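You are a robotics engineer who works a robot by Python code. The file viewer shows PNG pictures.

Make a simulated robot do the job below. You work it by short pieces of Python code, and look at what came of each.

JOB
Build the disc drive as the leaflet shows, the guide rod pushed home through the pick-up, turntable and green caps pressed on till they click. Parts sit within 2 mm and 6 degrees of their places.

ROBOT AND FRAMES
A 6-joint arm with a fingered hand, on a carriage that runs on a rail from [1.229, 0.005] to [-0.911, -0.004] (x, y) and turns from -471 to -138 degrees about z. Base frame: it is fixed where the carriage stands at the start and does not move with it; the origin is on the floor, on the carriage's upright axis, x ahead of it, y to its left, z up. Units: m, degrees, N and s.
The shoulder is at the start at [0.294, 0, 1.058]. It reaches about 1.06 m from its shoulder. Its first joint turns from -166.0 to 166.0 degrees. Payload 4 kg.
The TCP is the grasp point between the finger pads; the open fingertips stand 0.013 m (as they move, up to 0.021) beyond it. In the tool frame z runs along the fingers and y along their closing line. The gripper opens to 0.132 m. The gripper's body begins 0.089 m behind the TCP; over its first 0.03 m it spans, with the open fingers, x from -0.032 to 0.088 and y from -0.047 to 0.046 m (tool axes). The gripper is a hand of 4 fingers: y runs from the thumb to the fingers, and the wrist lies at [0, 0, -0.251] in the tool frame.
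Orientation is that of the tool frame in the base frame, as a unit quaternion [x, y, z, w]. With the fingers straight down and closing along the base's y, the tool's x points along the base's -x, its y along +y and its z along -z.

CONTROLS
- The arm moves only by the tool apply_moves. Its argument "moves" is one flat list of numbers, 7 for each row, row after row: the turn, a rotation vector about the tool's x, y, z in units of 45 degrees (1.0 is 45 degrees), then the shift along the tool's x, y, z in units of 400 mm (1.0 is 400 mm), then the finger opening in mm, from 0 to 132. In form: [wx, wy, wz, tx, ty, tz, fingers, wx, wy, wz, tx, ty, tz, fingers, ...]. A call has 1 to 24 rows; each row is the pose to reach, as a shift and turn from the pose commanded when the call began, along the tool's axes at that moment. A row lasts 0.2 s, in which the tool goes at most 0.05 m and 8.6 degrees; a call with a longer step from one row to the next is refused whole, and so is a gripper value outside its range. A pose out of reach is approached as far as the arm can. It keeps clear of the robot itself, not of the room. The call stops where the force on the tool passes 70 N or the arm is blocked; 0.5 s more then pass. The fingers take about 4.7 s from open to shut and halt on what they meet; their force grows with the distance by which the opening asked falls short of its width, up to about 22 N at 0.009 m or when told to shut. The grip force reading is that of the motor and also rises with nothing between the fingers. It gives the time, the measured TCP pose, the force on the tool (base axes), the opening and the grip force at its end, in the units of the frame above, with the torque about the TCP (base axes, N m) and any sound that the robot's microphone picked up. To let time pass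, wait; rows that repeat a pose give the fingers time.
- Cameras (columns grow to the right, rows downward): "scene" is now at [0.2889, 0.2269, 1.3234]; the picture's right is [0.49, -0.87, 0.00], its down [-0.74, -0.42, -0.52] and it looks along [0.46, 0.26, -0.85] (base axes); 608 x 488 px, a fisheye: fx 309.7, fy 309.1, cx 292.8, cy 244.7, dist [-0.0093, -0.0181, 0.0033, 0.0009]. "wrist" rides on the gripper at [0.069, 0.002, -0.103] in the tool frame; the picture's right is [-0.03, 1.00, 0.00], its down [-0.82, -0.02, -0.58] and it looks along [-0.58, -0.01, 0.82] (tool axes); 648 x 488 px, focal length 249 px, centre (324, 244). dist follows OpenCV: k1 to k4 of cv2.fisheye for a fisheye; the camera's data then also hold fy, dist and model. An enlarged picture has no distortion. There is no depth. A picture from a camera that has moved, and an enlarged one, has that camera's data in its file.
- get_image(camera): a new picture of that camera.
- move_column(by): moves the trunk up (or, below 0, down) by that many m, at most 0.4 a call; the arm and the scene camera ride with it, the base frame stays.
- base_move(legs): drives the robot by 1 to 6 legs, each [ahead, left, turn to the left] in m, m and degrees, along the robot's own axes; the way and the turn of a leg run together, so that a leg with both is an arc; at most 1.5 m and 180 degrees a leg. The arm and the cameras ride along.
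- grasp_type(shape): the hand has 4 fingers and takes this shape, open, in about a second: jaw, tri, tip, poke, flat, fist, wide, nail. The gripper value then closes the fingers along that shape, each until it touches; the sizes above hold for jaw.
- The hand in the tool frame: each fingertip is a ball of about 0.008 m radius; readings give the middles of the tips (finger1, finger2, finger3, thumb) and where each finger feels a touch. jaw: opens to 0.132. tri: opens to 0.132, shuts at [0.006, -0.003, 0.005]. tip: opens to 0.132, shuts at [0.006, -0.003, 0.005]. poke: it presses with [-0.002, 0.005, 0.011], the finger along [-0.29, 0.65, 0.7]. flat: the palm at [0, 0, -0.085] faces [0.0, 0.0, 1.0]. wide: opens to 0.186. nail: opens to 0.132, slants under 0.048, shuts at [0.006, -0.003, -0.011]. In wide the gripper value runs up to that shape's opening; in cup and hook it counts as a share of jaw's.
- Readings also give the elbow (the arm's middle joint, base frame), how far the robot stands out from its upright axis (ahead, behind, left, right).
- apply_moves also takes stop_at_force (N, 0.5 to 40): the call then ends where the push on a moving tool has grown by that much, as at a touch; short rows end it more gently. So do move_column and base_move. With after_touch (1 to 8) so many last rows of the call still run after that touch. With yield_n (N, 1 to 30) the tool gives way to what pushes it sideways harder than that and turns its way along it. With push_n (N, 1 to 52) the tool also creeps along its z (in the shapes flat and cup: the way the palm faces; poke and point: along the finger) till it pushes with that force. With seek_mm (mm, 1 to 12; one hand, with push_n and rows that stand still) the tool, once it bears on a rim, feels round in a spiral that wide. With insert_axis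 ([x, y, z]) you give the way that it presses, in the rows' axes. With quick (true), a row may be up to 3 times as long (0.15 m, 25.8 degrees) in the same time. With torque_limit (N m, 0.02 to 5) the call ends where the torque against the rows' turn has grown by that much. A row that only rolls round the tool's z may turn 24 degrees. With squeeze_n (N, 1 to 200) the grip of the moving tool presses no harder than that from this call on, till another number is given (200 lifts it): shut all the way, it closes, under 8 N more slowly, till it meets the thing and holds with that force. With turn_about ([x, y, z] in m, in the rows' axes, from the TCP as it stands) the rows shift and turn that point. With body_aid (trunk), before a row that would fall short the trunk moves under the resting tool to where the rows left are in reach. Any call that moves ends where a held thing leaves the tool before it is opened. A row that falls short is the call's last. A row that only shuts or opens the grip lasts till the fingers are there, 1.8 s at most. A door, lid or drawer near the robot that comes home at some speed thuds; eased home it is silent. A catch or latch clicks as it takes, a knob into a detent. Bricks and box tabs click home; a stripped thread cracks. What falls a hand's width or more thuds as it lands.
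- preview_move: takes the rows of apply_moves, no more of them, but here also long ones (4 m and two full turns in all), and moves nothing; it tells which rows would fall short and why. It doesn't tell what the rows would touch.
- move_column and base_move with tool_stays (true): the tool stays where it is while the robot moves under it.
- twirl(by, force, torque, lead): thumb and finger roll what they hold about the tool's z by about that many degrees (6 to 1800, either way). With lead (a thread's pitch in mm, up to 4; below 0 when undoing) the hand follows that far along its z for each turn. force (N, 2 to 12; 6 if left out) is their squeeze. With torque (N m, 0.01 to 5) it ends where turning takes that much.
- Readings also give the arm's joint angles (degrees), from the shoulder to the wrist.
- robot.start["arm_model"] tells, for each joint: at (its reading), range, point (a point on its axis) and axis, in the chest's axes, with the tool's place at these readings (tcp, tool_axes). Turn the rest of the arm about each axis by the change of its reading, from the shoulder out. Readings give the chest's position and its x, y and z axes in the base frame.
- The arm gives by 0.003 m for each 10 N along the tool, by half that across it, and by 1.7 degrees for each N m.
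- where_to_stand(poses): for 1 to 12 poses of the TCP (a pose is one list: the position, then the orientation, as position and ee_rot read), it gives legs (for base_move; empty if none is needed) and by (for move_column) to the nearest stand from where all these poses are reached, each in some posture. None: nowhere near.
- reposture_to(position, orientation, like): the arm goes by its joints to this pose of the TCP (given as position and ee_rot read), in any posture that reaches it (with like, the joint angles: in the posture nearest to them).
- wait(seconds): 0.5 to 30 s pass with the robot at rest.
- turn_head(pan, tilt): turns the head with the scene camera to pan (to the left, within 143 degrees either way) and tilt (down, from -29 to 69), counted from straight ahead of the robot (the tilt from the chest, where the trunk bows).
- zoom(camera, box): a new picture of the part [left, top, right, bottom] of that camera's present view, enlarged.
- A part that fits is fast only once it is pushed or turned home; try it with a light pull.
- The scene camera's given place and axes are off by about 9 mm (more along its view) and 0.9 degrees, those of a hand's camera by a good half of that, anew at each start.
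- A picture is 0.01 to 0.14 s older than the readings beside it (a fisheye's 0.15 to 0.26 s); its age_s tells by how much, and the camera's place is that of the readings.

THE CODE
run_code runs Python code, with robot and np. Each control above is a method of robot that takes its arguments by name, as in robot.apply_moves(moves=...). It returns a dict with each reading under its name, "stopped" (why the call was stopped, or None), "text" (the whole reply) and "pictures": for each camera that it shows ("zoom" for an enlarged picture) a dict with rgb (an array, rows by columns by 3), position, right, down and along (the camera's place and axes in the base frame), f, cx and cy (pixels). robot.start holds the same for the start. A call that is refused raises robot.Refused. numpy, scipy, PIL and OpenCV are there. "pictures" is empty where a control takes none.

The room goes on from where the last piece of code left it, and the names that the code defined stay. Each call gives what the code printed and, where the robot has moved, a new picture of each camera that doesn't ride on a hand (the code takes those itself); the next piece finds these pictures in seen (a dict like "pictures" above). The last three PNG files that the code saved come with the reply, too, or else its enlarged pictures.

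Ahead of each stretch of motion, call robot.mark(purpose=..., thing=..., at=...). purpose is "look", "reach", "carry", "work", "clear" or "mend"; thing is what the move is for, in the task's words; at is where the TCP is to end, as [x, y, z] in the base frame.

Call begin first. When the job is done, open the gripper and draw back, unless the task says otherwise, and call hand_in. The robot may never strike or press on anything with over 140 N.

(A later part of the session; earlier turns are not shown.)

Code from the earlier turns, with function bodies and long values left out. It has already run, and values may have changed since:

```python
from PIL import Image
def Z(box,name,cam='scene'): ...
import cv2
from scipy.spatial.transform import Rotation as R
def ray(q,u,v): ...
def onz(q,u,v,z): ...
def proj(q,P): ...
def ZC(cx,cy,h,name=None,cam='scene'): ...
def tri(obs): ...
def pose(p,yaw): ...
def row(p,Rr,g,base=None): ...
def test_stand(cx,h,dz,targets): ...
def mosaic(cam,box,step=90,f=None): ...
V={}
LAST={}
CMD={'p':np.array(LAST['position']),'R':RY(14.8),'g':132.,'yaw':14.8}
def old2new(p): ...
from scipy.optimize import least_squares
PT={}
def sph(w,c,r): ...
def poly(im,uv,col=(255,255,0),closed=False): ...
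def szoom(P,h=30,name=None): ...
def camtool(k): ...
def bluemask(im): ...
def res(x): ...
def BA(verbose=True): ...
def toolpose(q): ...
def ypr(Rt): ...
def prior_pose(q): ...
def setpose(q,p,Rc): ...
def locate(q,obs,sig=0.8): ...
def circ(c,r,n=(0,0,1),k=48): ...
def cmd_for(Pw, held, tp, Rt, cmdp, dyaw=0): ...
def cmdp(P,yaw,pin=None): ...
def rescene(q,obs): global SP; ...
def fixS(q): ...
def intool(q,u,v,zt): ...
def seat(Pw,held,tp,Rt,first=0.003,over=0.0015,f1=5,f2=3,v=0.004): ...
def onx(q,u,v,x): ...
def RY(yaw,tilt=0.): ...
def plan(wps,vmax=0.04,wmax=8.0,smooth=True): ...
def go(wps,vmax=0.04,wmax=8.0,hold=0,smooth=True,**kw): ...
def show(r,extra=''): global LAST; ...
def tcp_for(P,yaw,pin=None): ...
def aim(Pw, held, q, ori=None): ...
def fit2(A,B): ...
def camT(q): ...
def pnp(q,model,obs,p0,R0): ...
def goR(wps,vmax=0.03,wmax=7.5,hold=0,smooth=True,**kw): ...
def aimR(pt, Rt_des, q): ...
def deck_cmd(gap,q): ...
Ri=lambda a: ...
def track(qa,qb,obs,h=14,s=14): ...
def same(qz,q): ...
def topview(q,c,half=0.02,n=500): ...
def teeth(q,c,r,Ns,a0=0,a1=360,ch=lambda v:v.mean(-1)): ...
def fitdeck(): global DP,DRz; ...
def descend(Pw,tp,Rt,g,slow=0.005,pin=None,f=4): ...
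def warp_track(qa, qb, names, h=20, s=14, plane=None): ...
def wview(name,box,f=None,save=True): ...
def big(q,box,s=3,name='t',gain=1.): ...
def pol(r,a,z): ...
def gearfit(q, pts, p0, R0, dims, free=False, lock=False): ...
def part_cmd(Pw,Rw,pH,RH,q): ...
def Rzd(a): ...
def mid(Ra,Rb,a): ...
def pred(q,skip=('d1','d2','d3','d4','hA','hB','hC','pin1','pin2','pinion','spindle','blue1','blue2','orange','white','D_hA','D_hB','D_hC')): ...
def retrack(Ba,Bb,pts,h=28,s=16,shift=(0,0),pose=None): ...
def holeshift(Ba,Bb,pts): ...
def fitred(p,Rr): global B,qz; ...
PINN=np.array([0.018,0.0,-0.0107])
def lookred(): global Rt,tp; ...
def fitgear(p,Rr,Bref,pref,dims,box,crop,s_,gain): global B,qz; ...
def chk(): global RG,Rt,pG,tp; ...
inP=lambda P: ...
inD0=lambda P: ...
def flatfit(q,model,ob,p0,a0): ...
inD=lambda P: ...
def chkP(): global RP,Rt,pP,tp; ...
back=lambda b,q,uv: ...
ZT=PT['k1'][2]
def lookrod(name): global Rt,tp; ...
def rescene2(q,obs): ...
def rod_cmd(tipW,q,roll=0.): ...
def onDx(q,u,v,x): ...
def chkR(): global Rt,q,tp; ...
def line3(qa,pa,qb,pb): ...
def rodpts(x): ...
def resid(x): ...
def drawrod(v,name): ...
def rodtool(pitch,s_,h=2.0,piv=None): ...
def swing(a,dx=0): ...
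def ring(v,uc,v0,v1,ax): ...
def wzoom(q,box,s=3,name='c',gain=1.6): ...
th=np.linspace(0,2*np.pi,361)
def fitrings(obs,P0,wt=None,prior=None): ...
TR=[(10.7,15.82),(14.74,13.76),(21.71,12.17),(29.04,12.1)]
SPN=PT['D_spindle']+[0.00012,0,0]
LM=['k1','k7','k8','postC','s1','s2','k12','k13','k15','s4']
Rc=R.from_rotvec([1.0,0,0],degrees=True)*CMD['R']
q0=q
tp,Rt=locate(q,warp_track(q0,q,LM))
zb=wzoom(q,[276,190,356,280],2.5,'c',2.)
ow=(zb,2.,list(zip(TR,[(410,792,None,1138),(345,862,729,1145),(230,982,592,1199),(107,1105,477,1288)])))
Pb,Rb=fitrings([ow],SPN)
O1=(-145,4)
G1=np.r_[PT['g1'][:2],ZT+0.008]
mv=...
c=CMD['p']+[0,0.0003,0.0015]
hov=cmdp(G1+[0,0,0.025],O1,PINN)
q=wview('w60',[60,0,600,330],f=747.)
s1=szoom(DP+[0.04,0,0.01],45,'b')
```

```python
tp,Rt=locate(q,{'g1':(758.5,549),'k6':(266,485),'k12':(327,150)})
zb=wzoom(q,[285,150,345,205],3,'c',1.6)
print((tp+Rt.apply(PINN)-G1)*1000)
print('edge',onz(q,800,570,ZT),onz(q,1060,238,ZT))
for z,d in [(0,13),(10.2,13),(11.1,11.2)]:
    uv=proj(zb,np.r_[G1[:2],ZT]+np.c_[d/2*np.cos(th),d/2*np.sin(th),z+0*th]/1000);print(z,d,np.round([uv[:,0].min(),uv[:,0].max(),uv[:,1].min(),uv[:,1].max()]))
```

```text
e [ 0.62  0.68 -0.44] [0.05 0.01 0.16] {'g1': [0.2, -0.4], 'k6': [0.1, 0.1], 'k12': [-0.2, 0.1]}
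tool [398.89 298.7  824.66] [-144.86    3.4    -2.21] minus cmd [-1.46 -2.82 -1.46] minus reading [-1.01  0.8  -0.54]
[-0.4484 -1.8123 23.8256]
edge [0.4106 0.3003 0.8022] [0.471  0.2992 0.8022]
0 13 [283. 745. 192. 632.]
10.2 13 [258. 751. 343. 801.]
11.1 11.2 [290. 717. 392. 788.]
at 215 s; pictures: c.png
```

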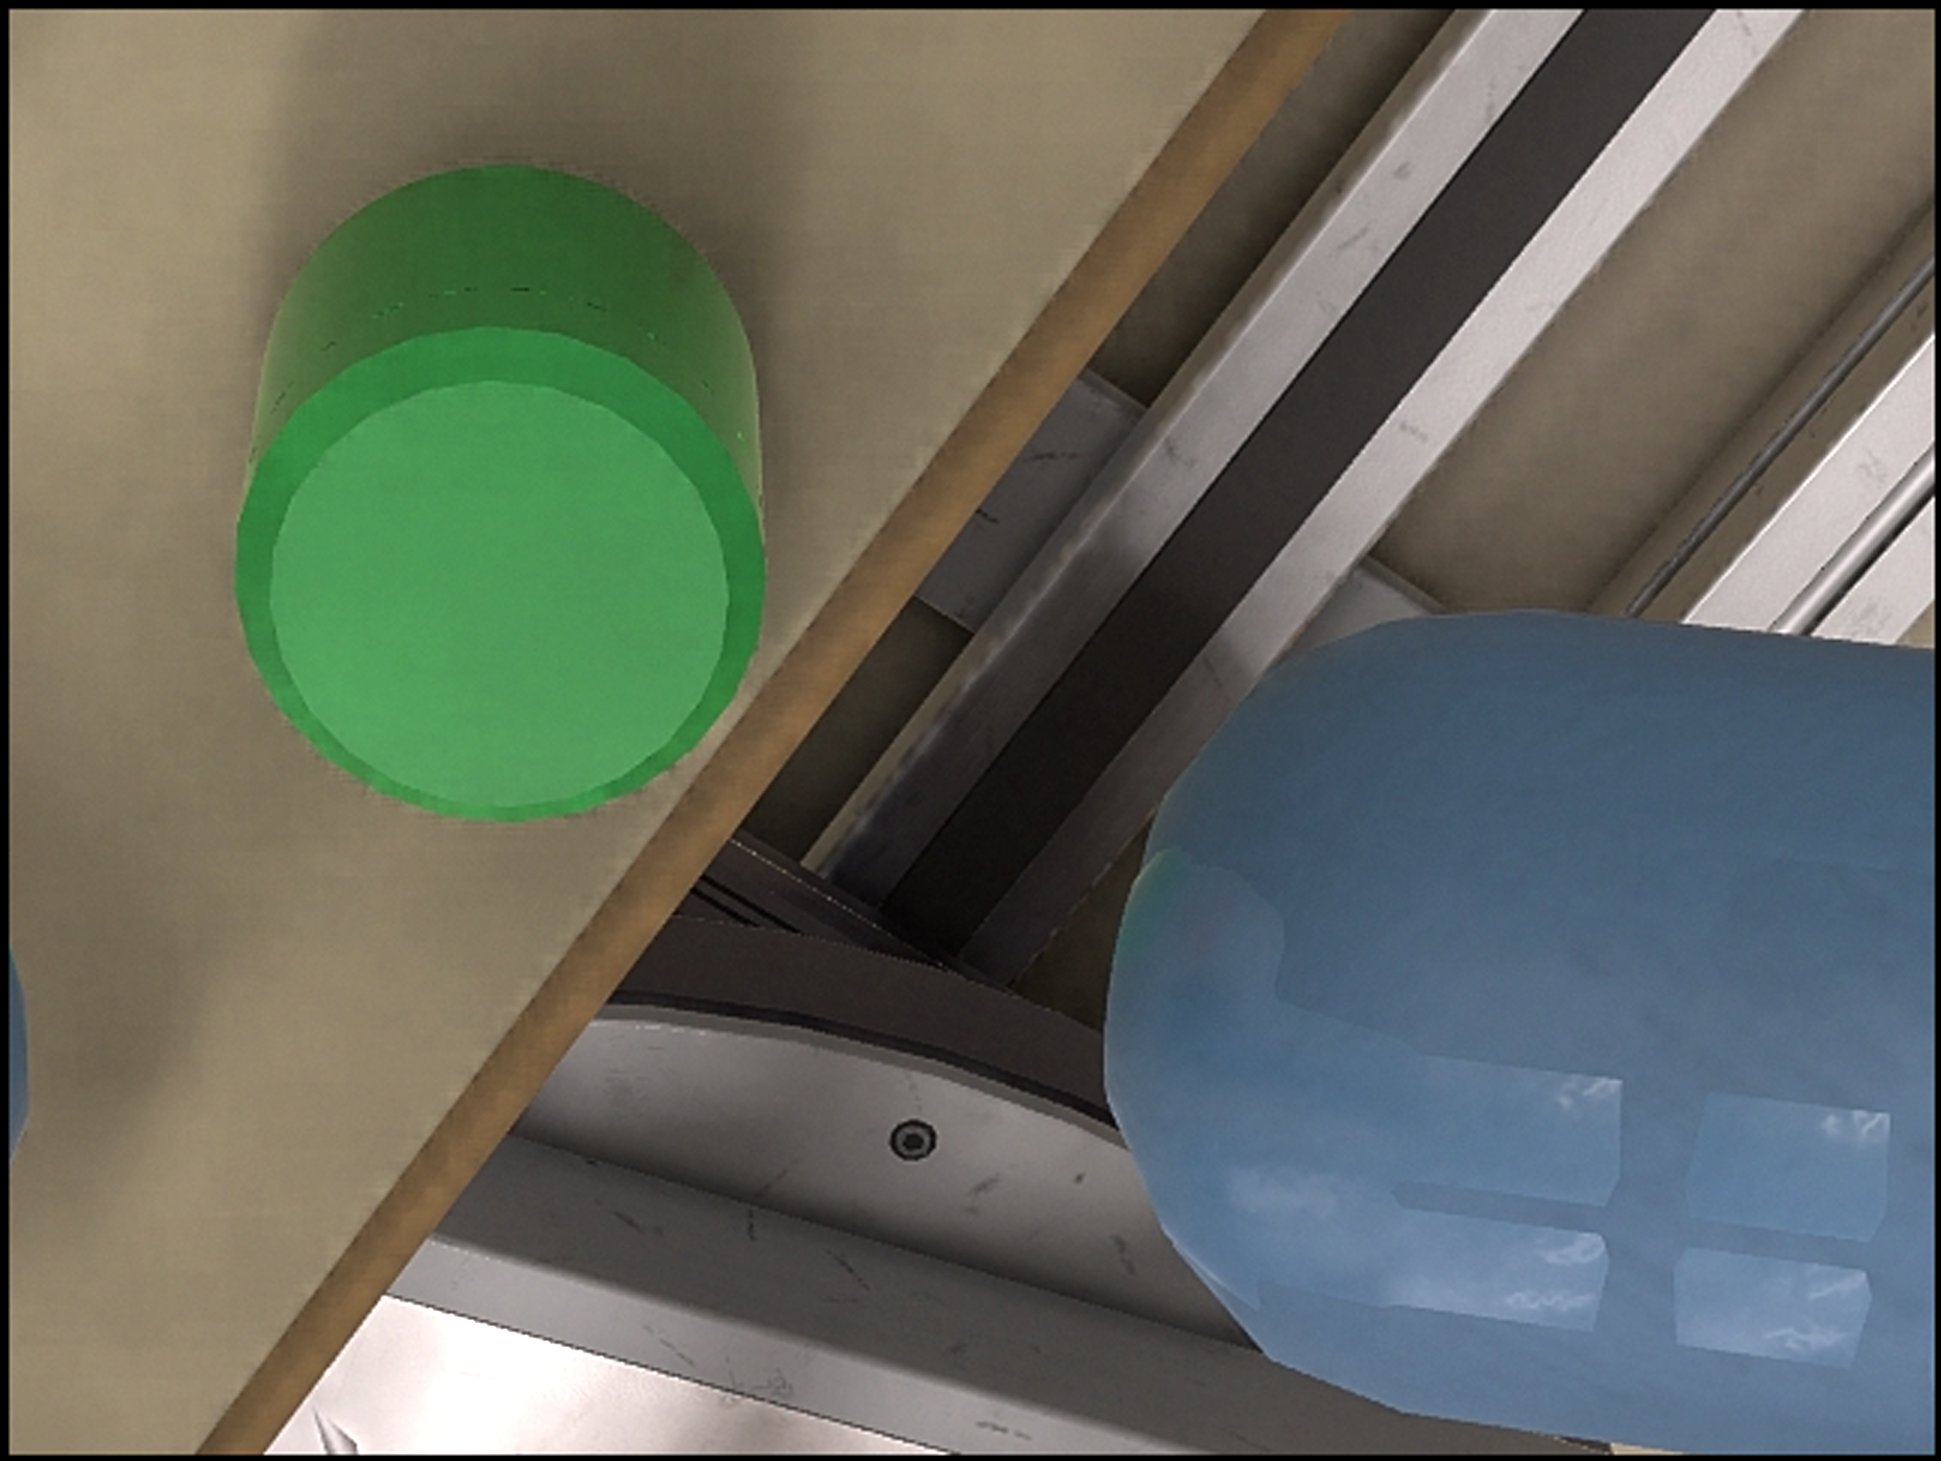

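```python
CAPR=[(14,0),(14,10.1),(12,11.1)]
pc=aim(G1+[-0.0002,-0.0006,0],PINN,q)
goR([(pc+[0,0,0.010],CMD['R'],24),(pc+[0,0,-0.0008],CMD['R'],24)],vmax=0.004,hold=1,stop_at_force=2)
q0=q;q=wview('w61',[60,0,600,330],f=747.);pred(q)
ob=warp_track(q0,q,['k6','k12']);ob.update(warp_track(q0,q,['g1'],h=50));print(ob)
tp,Rt=locate(q,ob);print('pinch-G',(tp+Rt.apply(PINN)-G1)*1000,Rt.inv().apply(G1-tp)*1000,LAST['fingertips'])
```

```text
t 217.3 p [0.3991 0.2996 0.801 ] cmd [0.4006 0.3027 0.8015] F [0.5, 0.7, 0.9] T [-0.01, 0.01, -0.02] open 0.0249 gf 0.0 
    | touch: [-, -, -, [0.0228, -0.0147, -0.0031]]
{'g1': (773, 645), 'k6': (201, 569), 'red': (237, 518), 's1': (493, 28), 'k12': (255, 192), 'red2': (178, 518)}
{'k6': (195.4, 563.4), 'k12': (249.5, 182.1), 'g1': (770.6, 641.3)}
e [-0.39 -0.74 -0.04] [-0.   -0.08  0.15] {'k6': [0.4, -0.1], 'k12': [-0.3, 0.1], 'g1': [0.1, 0.0]}
tool [399.53 301.6  801.  ] [-144.64    3.03   -2.34] minus cmd [-1.07 -1.13 -0.49] minus reading [ 0.43  2.   -0.  ]
pinch-G [0.087  1.1684 0.2382] [ 17.2714   0.9025 -10.4102] [[0.0184, 0.0201, -0.0104], [-0.018, 0.02, -0.0113], [-0.0189, -0.0203, -0.0107], [0.0182, -0.0206, -0.0116]]
at 217 s; pictures: scene, w61.png
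```

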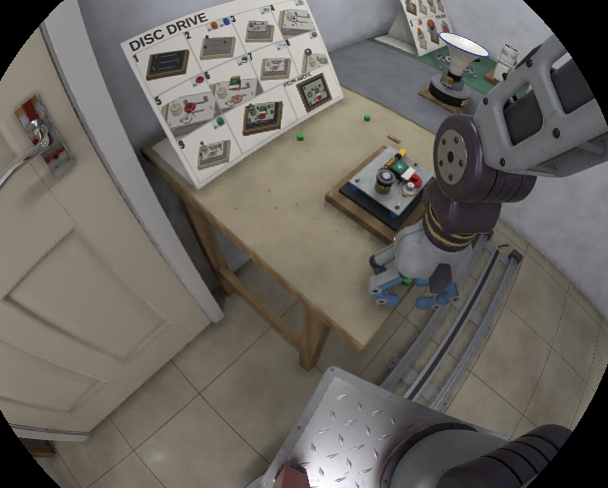

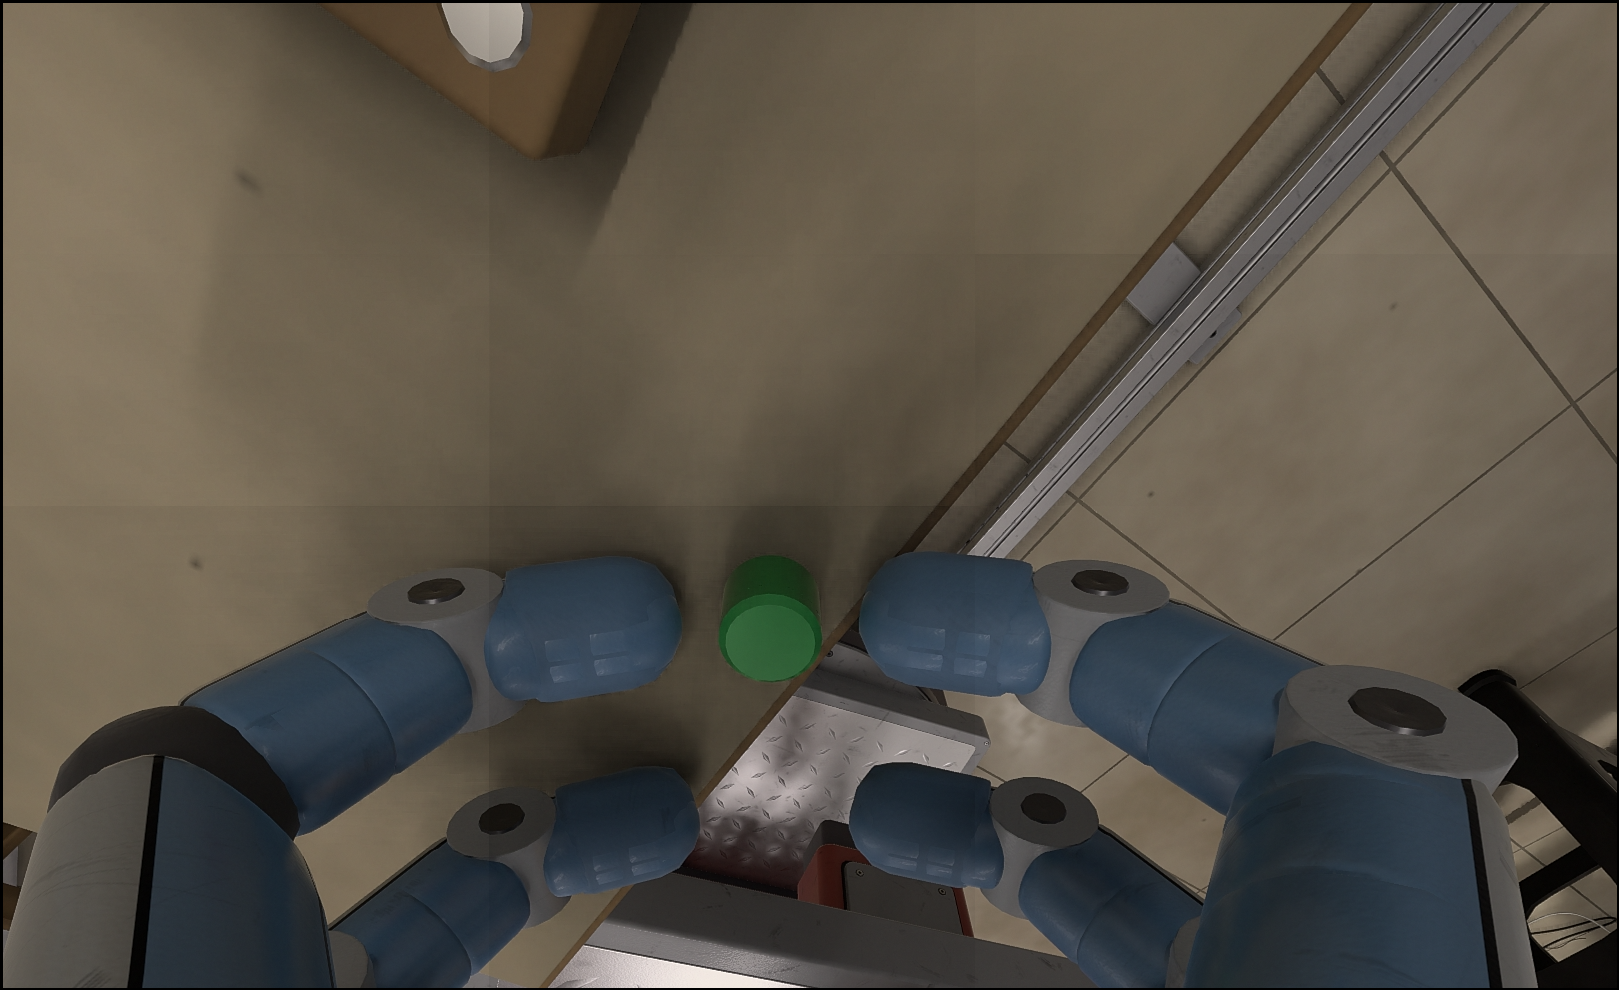

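```python
goR([(CMD['p']+[0,0,-0.0002],CMD['R'],0)],hold=1,squeeze_n=5)
print(LAST['fingertips'])
q0=q;q=wview('w62',[60,0,600,330],f=747.,save=False);tp,Rt=locate(q,warp_track(q0,q,['k6','k12']))
zb=wzoom(q,[270,165,360,245],2.5,'c',1.8)
```

```text
t 219.1 p [0.3989 0.2995 0.8008] cmd [0.4006 0.3027 0.8013] F [0.8, 0.7, 0.4] T [0.02, -0.01, 0.0] open 0.006 gf 4.9 
    | touch: [[0.0172, 0.0059, -0.0126], -, -, [0.0169, -0.0073, -0.0117]]
[[0.0177, 0.0125, -0.0109], [-0.0178, 0.0061, -0.0125], [-0.0178, -0.0067, -0.0117], [0.0178, -0.0122, -0.0103]]
e [-0.44 -0.64 -0.07] [-0.   -0.04  0.12] {'k6': [0.3, 0.0], 'k12': [-0.2, -0.0]}
tool [399.28 301.46 800.69] [-144.66    3.07   -2.35] minus cmd [-1.32 -1.27 -0.6 ] minus reading [ 0.38  1.96 -0.11]
at 219 s; pictures: scene, c.png
```

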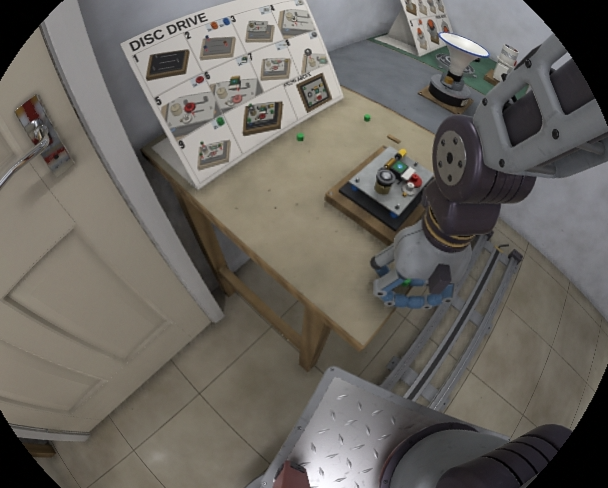

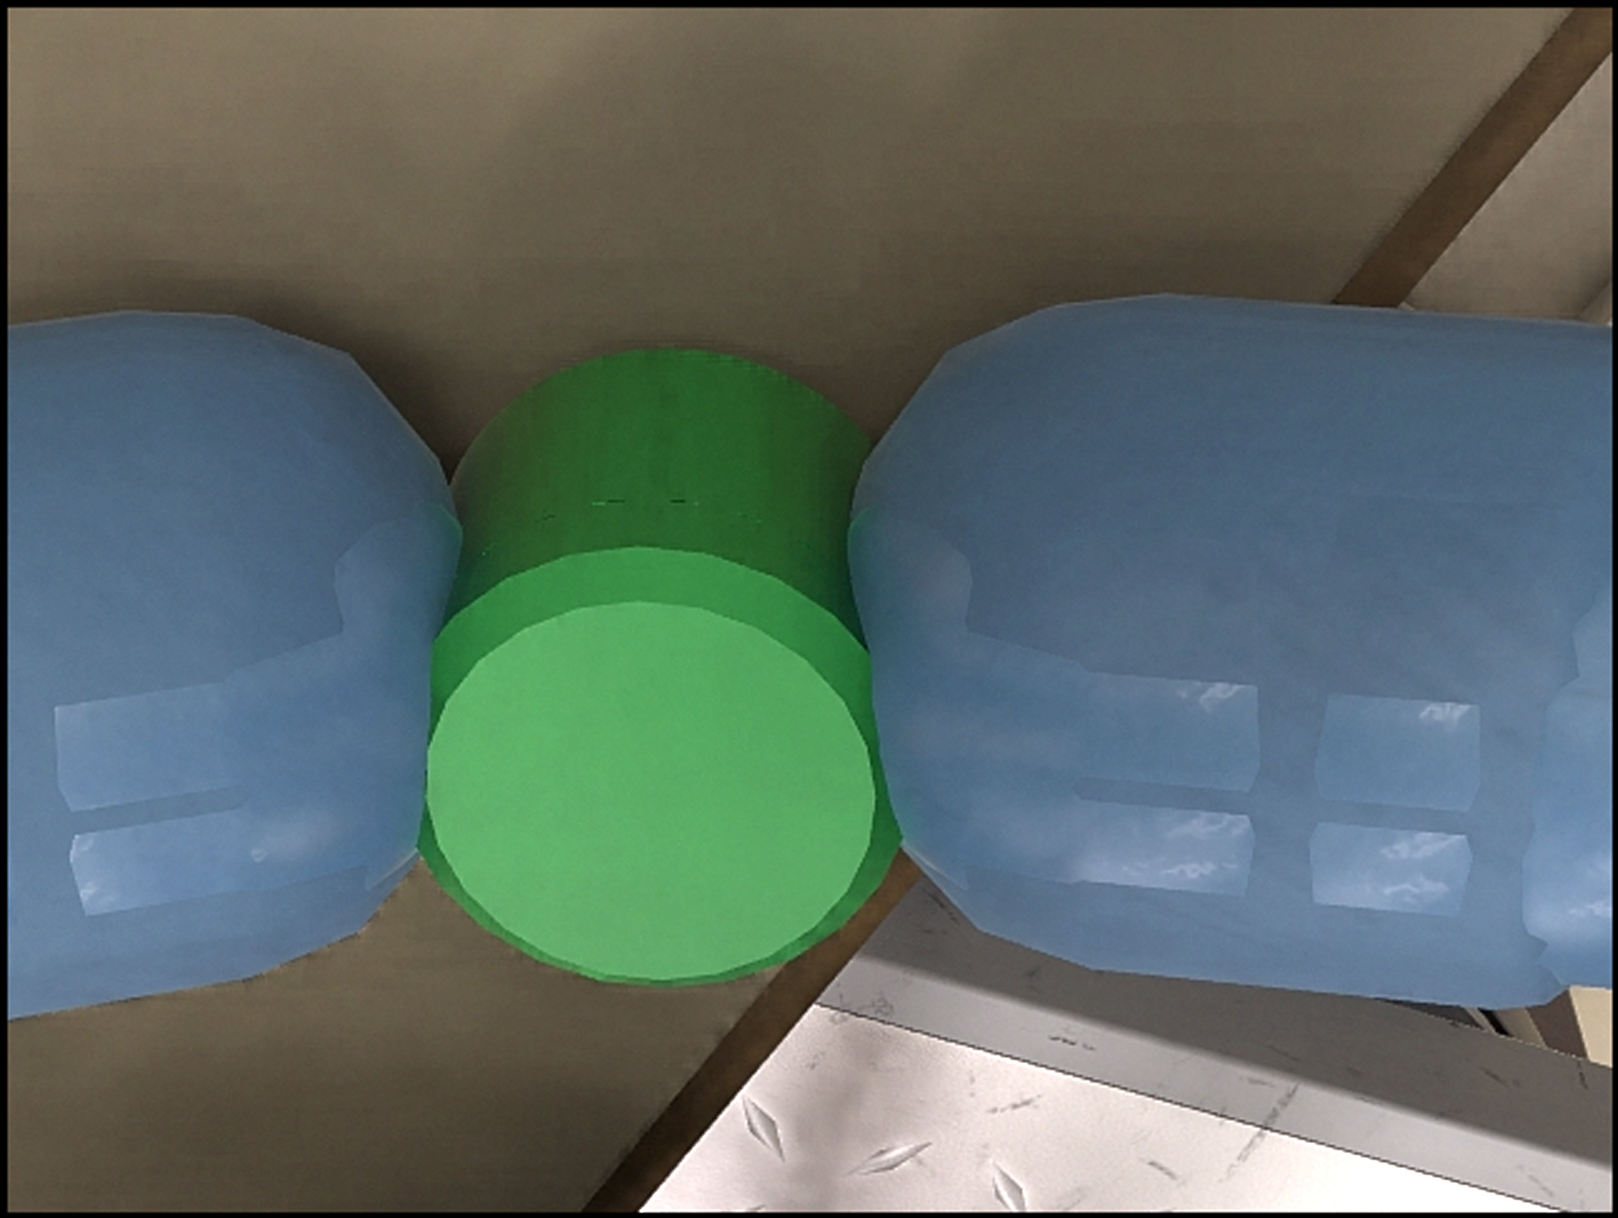

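```python
Pb,Rb=fitrings([(zb,2.,list(zip(CAPR,[(None,None,347,None),(None,None,546,987),(427,876,601,980)])))],np.r_[G1[:2],ZT],prior=2.)
print((Pb-np.r_[G1[:2],ZT])*1000);pH=Rt.inv().apply(Pb-tp);RH=Rt.inv()*Rb;print(pH*1000)
PA=PT['postA'].copy()
hov=aim(PA+[0,0,0.006],pH,q);c=CMD['p'].copy();Rc=CMD['R']
robot.mark(purpose='carry',thing='green cap',at=[float(x) for x in PA-[0,0,0.0075]-Rt.apply(pH)])
goR([(c+[0.0005,0.001,0.007],Rc,0),(c+[0.003,0.006,0.018],Rc,0)],vmax=0.007)
assert 'touch' in LAST and LAST['opening']>0.003
goR([(c+[0.02,0.025,0.054],Rc,0),(hov+[-0.015,-0.016,0.008],Rc,0),(hov,Rc,0)],vmax=0.014,hold=2)
q=wview('w63',[60,0,600,330],f=747.);pred(q)
zb=wzoom(q,[270,165,360,245],2.5,'c',1.8)
```

```text
tilt [-0.52 -2.44] res [ 1.6 -0.  -1.1 -2.3  2.3  0.2 -0.7 -0.3 -1.2]
[-0.2473  1.0686  3.2683]
[18.2599 -0.1004 -6.0533]
t 220.1 p [0.4018 0.3061 0.8189] cmd [0.4036 0.3087 0.8193] F [0.3, -0.2, -0.8] T [0.01, -0.07, -0.04] open 0.0054 gf 4.7 
    | touch: [[0.0176, 0.0062, -0.012], -, -, [0.0179, -0.0083, -0.0121]]
t 222.4 p [0.4699 0.3775 0.8524] cmd [0.4721 0.3787 0.8542] F [0.3, -0.2, -0.3] T [0.0, -0.02, 0.01] open 0.0054 gf 4.8 
    | mean force: [0.5, 0.35, 0.17] | touch: [[0.0165, 0.0058, -0.0122], -, -, [0.0169, -0.0079, -0.0127]]
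{'g1': (868, 853), 'k1': (385, 601), 'k5': (238, 844), 'k6': (577, 810), 'postA': (778, 589), 'postB': (175, 229), 'red': (640, 818), 's1': (794, 690), 's2': (85, 305), 'r3a': (305, 60), 'D_d1': (788, 640), 'D_d2': (106, 250), 'D_spindle': (527, 357), 'D_pin1': (976, 273), 'D_pin2': (1097, 30), 'D_pinion': (876, 381), 'k12': (657, 684), 'k13': (500, 653), 'k9': (1162, 318), 'red2': (615, 818)}
at 222 s; pictures: scene, w63.png, c.png
```

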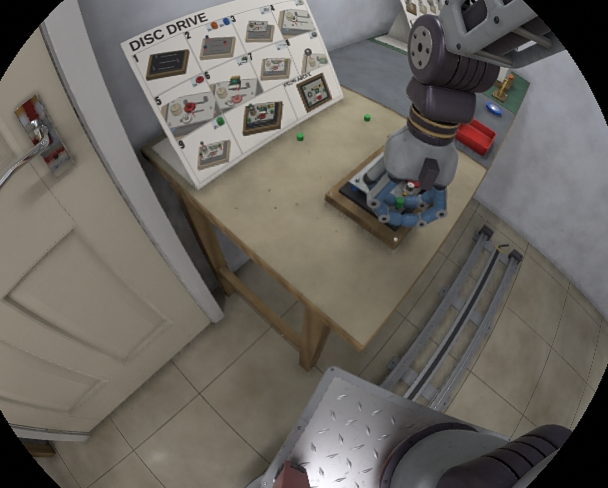

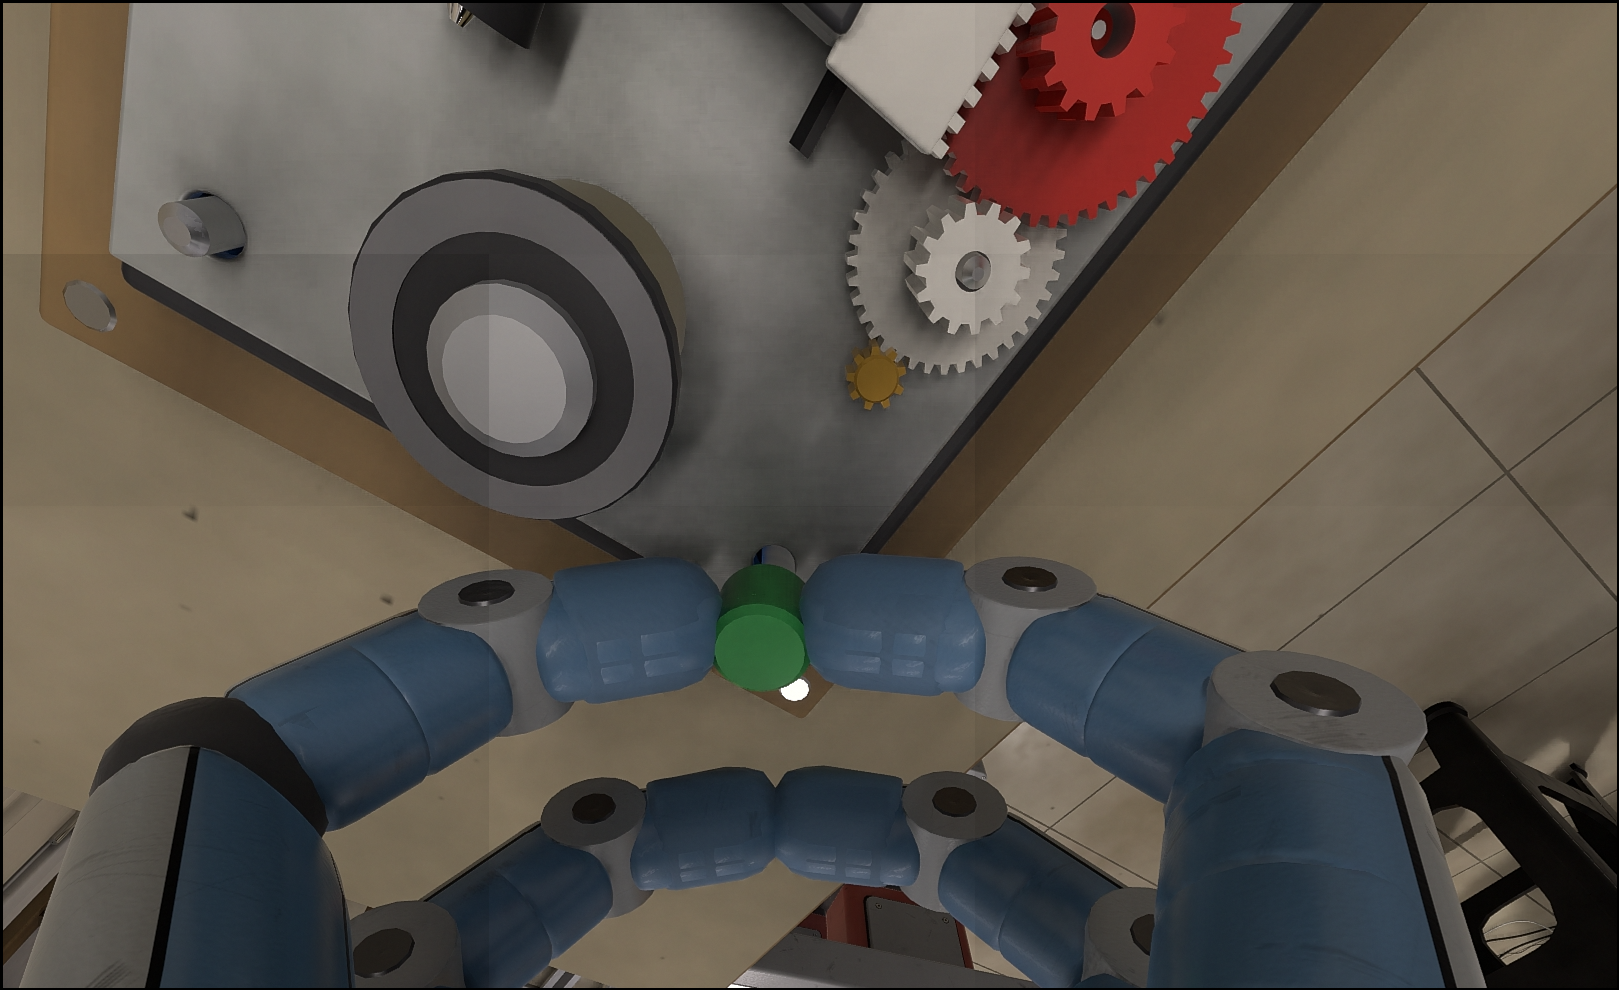

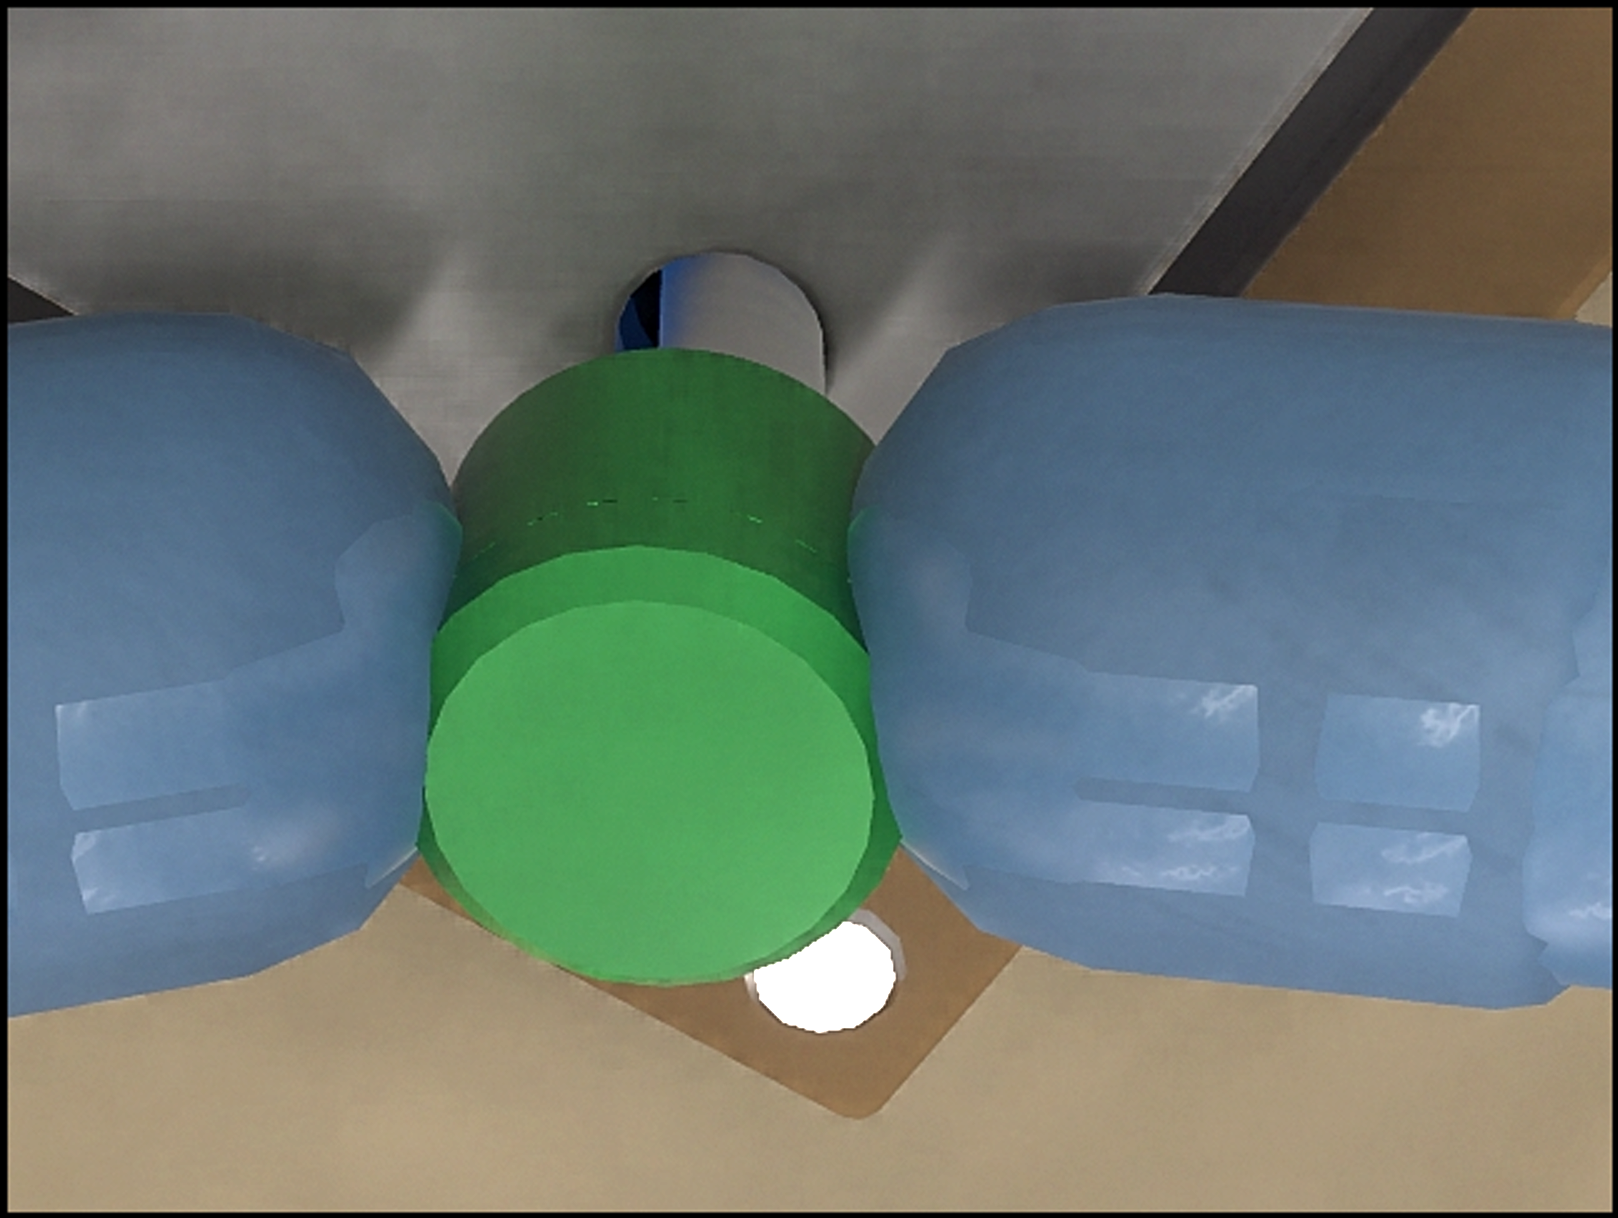

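```python
POSE=('position','right','down','along')
tp,Rt=locate(q,{'k1':(387,600),'postB':(177,229),'s1':(793.5,689),'s2':(89,305),'D_pin1':(974,271),'D_pin2':(1099,29),'D_pinion':(876,380),'k9':(1160,319)});zb.update({k:q[k] for k in POSE})
z60=wzoom(V['w60'],[285,150,345,205],3,None)
def ext(v,P,d,h): 
    uv=proj(v,P+np.c_[d/2*np.cos(th),d/2*np.sin(th),h+0*th]/1000);return np.array([uv[:,0].min(),uv[:,0].max(),uv[:,1].min(),uv[:,1].max()])
def f_(x):
    P=np.r_[G1[:2]+x[:2]/1000,ZT]
    return np.r_[ext(z60,P,x[2],0)[2]-163,ext(z60,P,x[2],x[3])-[235,767,326,823],ext(z60,P,x[4],x[5])-[271,729,380,807]]
s=least_squares(f_,[0,0,14,10,12,11]);print(np.round(s.x,2),np.round(s.fun,1))
s1=szoom(PA+[0,0,0.005],45,None);sb=big(s1,[204,204,404,404],6,'b',1.5)
print(proj(sb,PA),proj(sb,PT['s1']),proj(sb,PT['D_d1']),proj(zb,PA),proj(zb,PA-[0,0,0.008]),proj(zb,PT['s1']))
```

```text
e [-0.06 -0.07  0.41] [ 0.09 -0.06 -0.02] {'k1': [-0.5, 0.1], 'postB': [0.9, -0.7], 's1': [1.5, 0.7], 's2': [-1.1, -0.0], 'D_pin1': [1.6, 1.1], 'D_pin2': [-4.0, 0.1], 'D_pinion': [-0.5, -0.4], 'k9': [1.3, -0.8]}
tool [468.99 378.67 852.11] [-144.73    3.14   -2.2 ] minus cmd [-3.16 -0.07 -2.08] minus reading [-0.91  1.17 -0.29]
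[ 0.23  0.22 13.97 11.06 11.96 12.03] [-0.  -0.8  0.6  0.7 -0.8 -0.6  0.7  0.7 -0.8]
[424.0073 793.9792] [ 290.7593 2008.8282] [ 410.3524 1160.3405] [741.6322 467.4028] [742.625  341.8949] [826.1378 976.9788]
at 222 s; pictures: b.png
```

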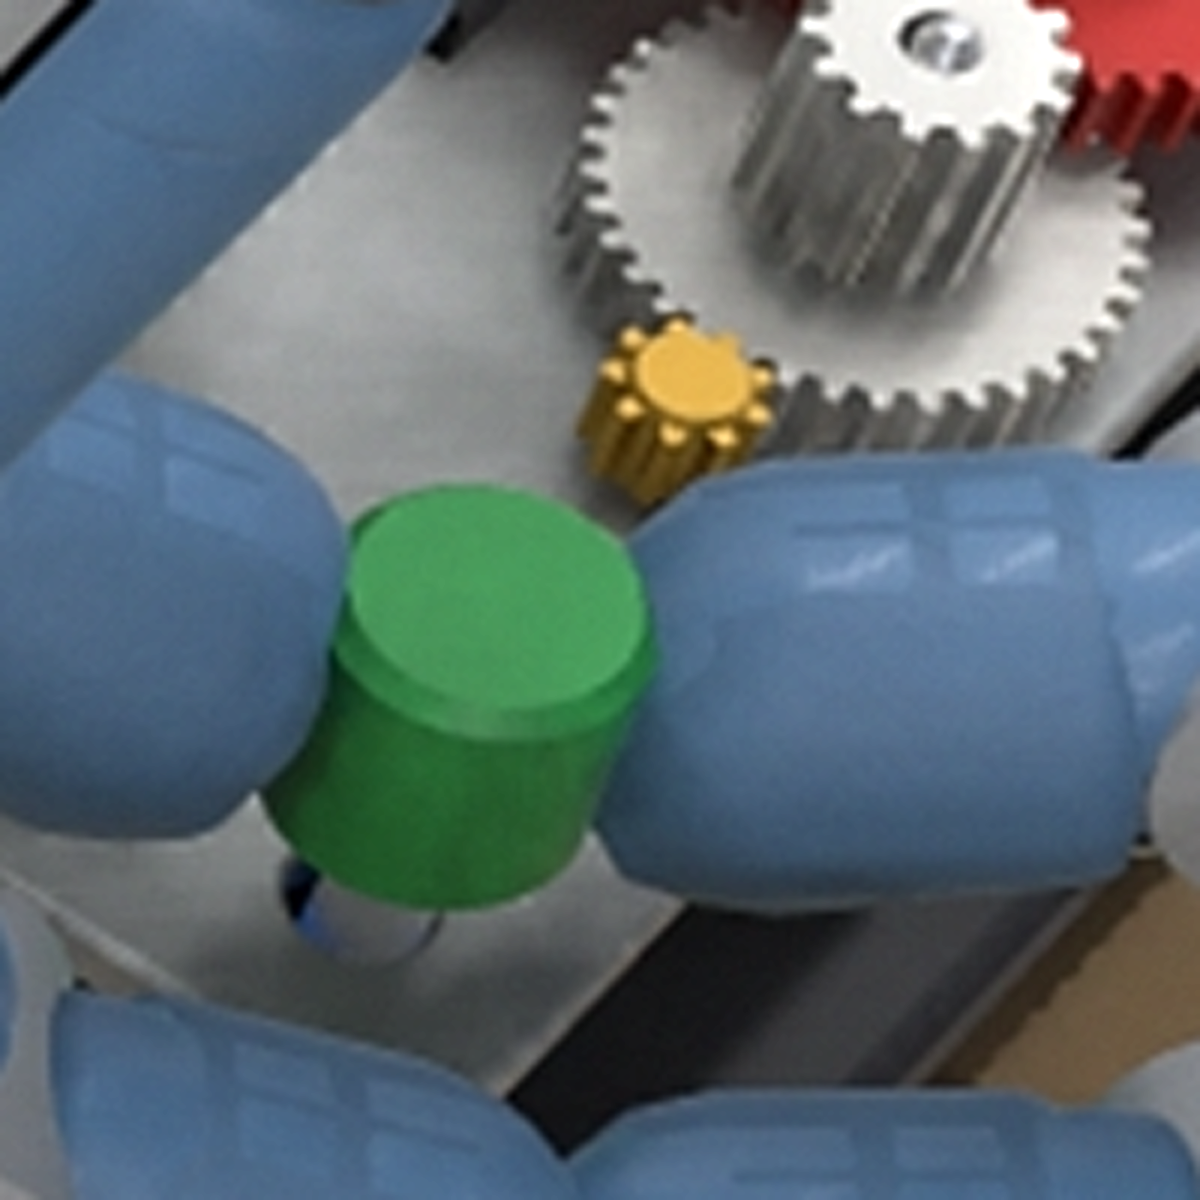

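```python
CAPR=[(14,0),(14,11.),(12,12.)]
print(proj(sb,PT['D_pinion']),proj(sb,PT['D_pin1']))
ow=(zb,2.,list(zip(CAPR,[(None,None,348,None),(None,None,545,986),(425,874,600,979)])))
os_=(sb,4.,list(zip(CAPR,[(None,None,None,911),(None,None,None,741),(349,647,483,706)])))
for o in ([ow],[ow,os_]):
    Pb,Rb=fitrings(o,PA,prior=3.);print((Pb-PA)*1000,np.round(Rt.inv().apply(Pb-tp)*1000,2),'top',(Pb+Rb.apply([0,0,0.012])-PA)*1000)
def drawcap(v,name):
    im=v['rgb'].copy()
    for d,h in CAPR: cv2.polylines(im,[proj(v,Pb+Rb.apply(np.c_[d/2*np.cos(th),d/2*np.sin(th),h+0*th]/1000)).astype(np.int32)],True,(255,0,0),1)
    Image.fromarray(im).save(name+'.png')
drawcap(sb,'b');drawcap(zb,'c')
```

```text
[679.7961 388.3174] [940.1104  48.8909]
tilt [-0.36 -0.25] res [ 0.2  0.3  0.  -0.4  0.4 -0.2 -0.4 -0.1 -0.1]
[-3.028   0.7474  2.2085] [17.2  -0.45 -3.65] top [-3.0813  0.8225 14.2081]
tilt [-1.28 -0.99] res [-0.9  0.1  1.1  0.6  2.9 -0.2  0.8 -1.3 -0.4 -4.9 -5.6 -0.  -0.2 -0.4 -0.3]
[-2.5054  0.6734  2.8387] [17.54 -0.09 -4.31] top [-2.7118  0.9415 14.8339]
at 222 s; pictures: b.png, c.png
```

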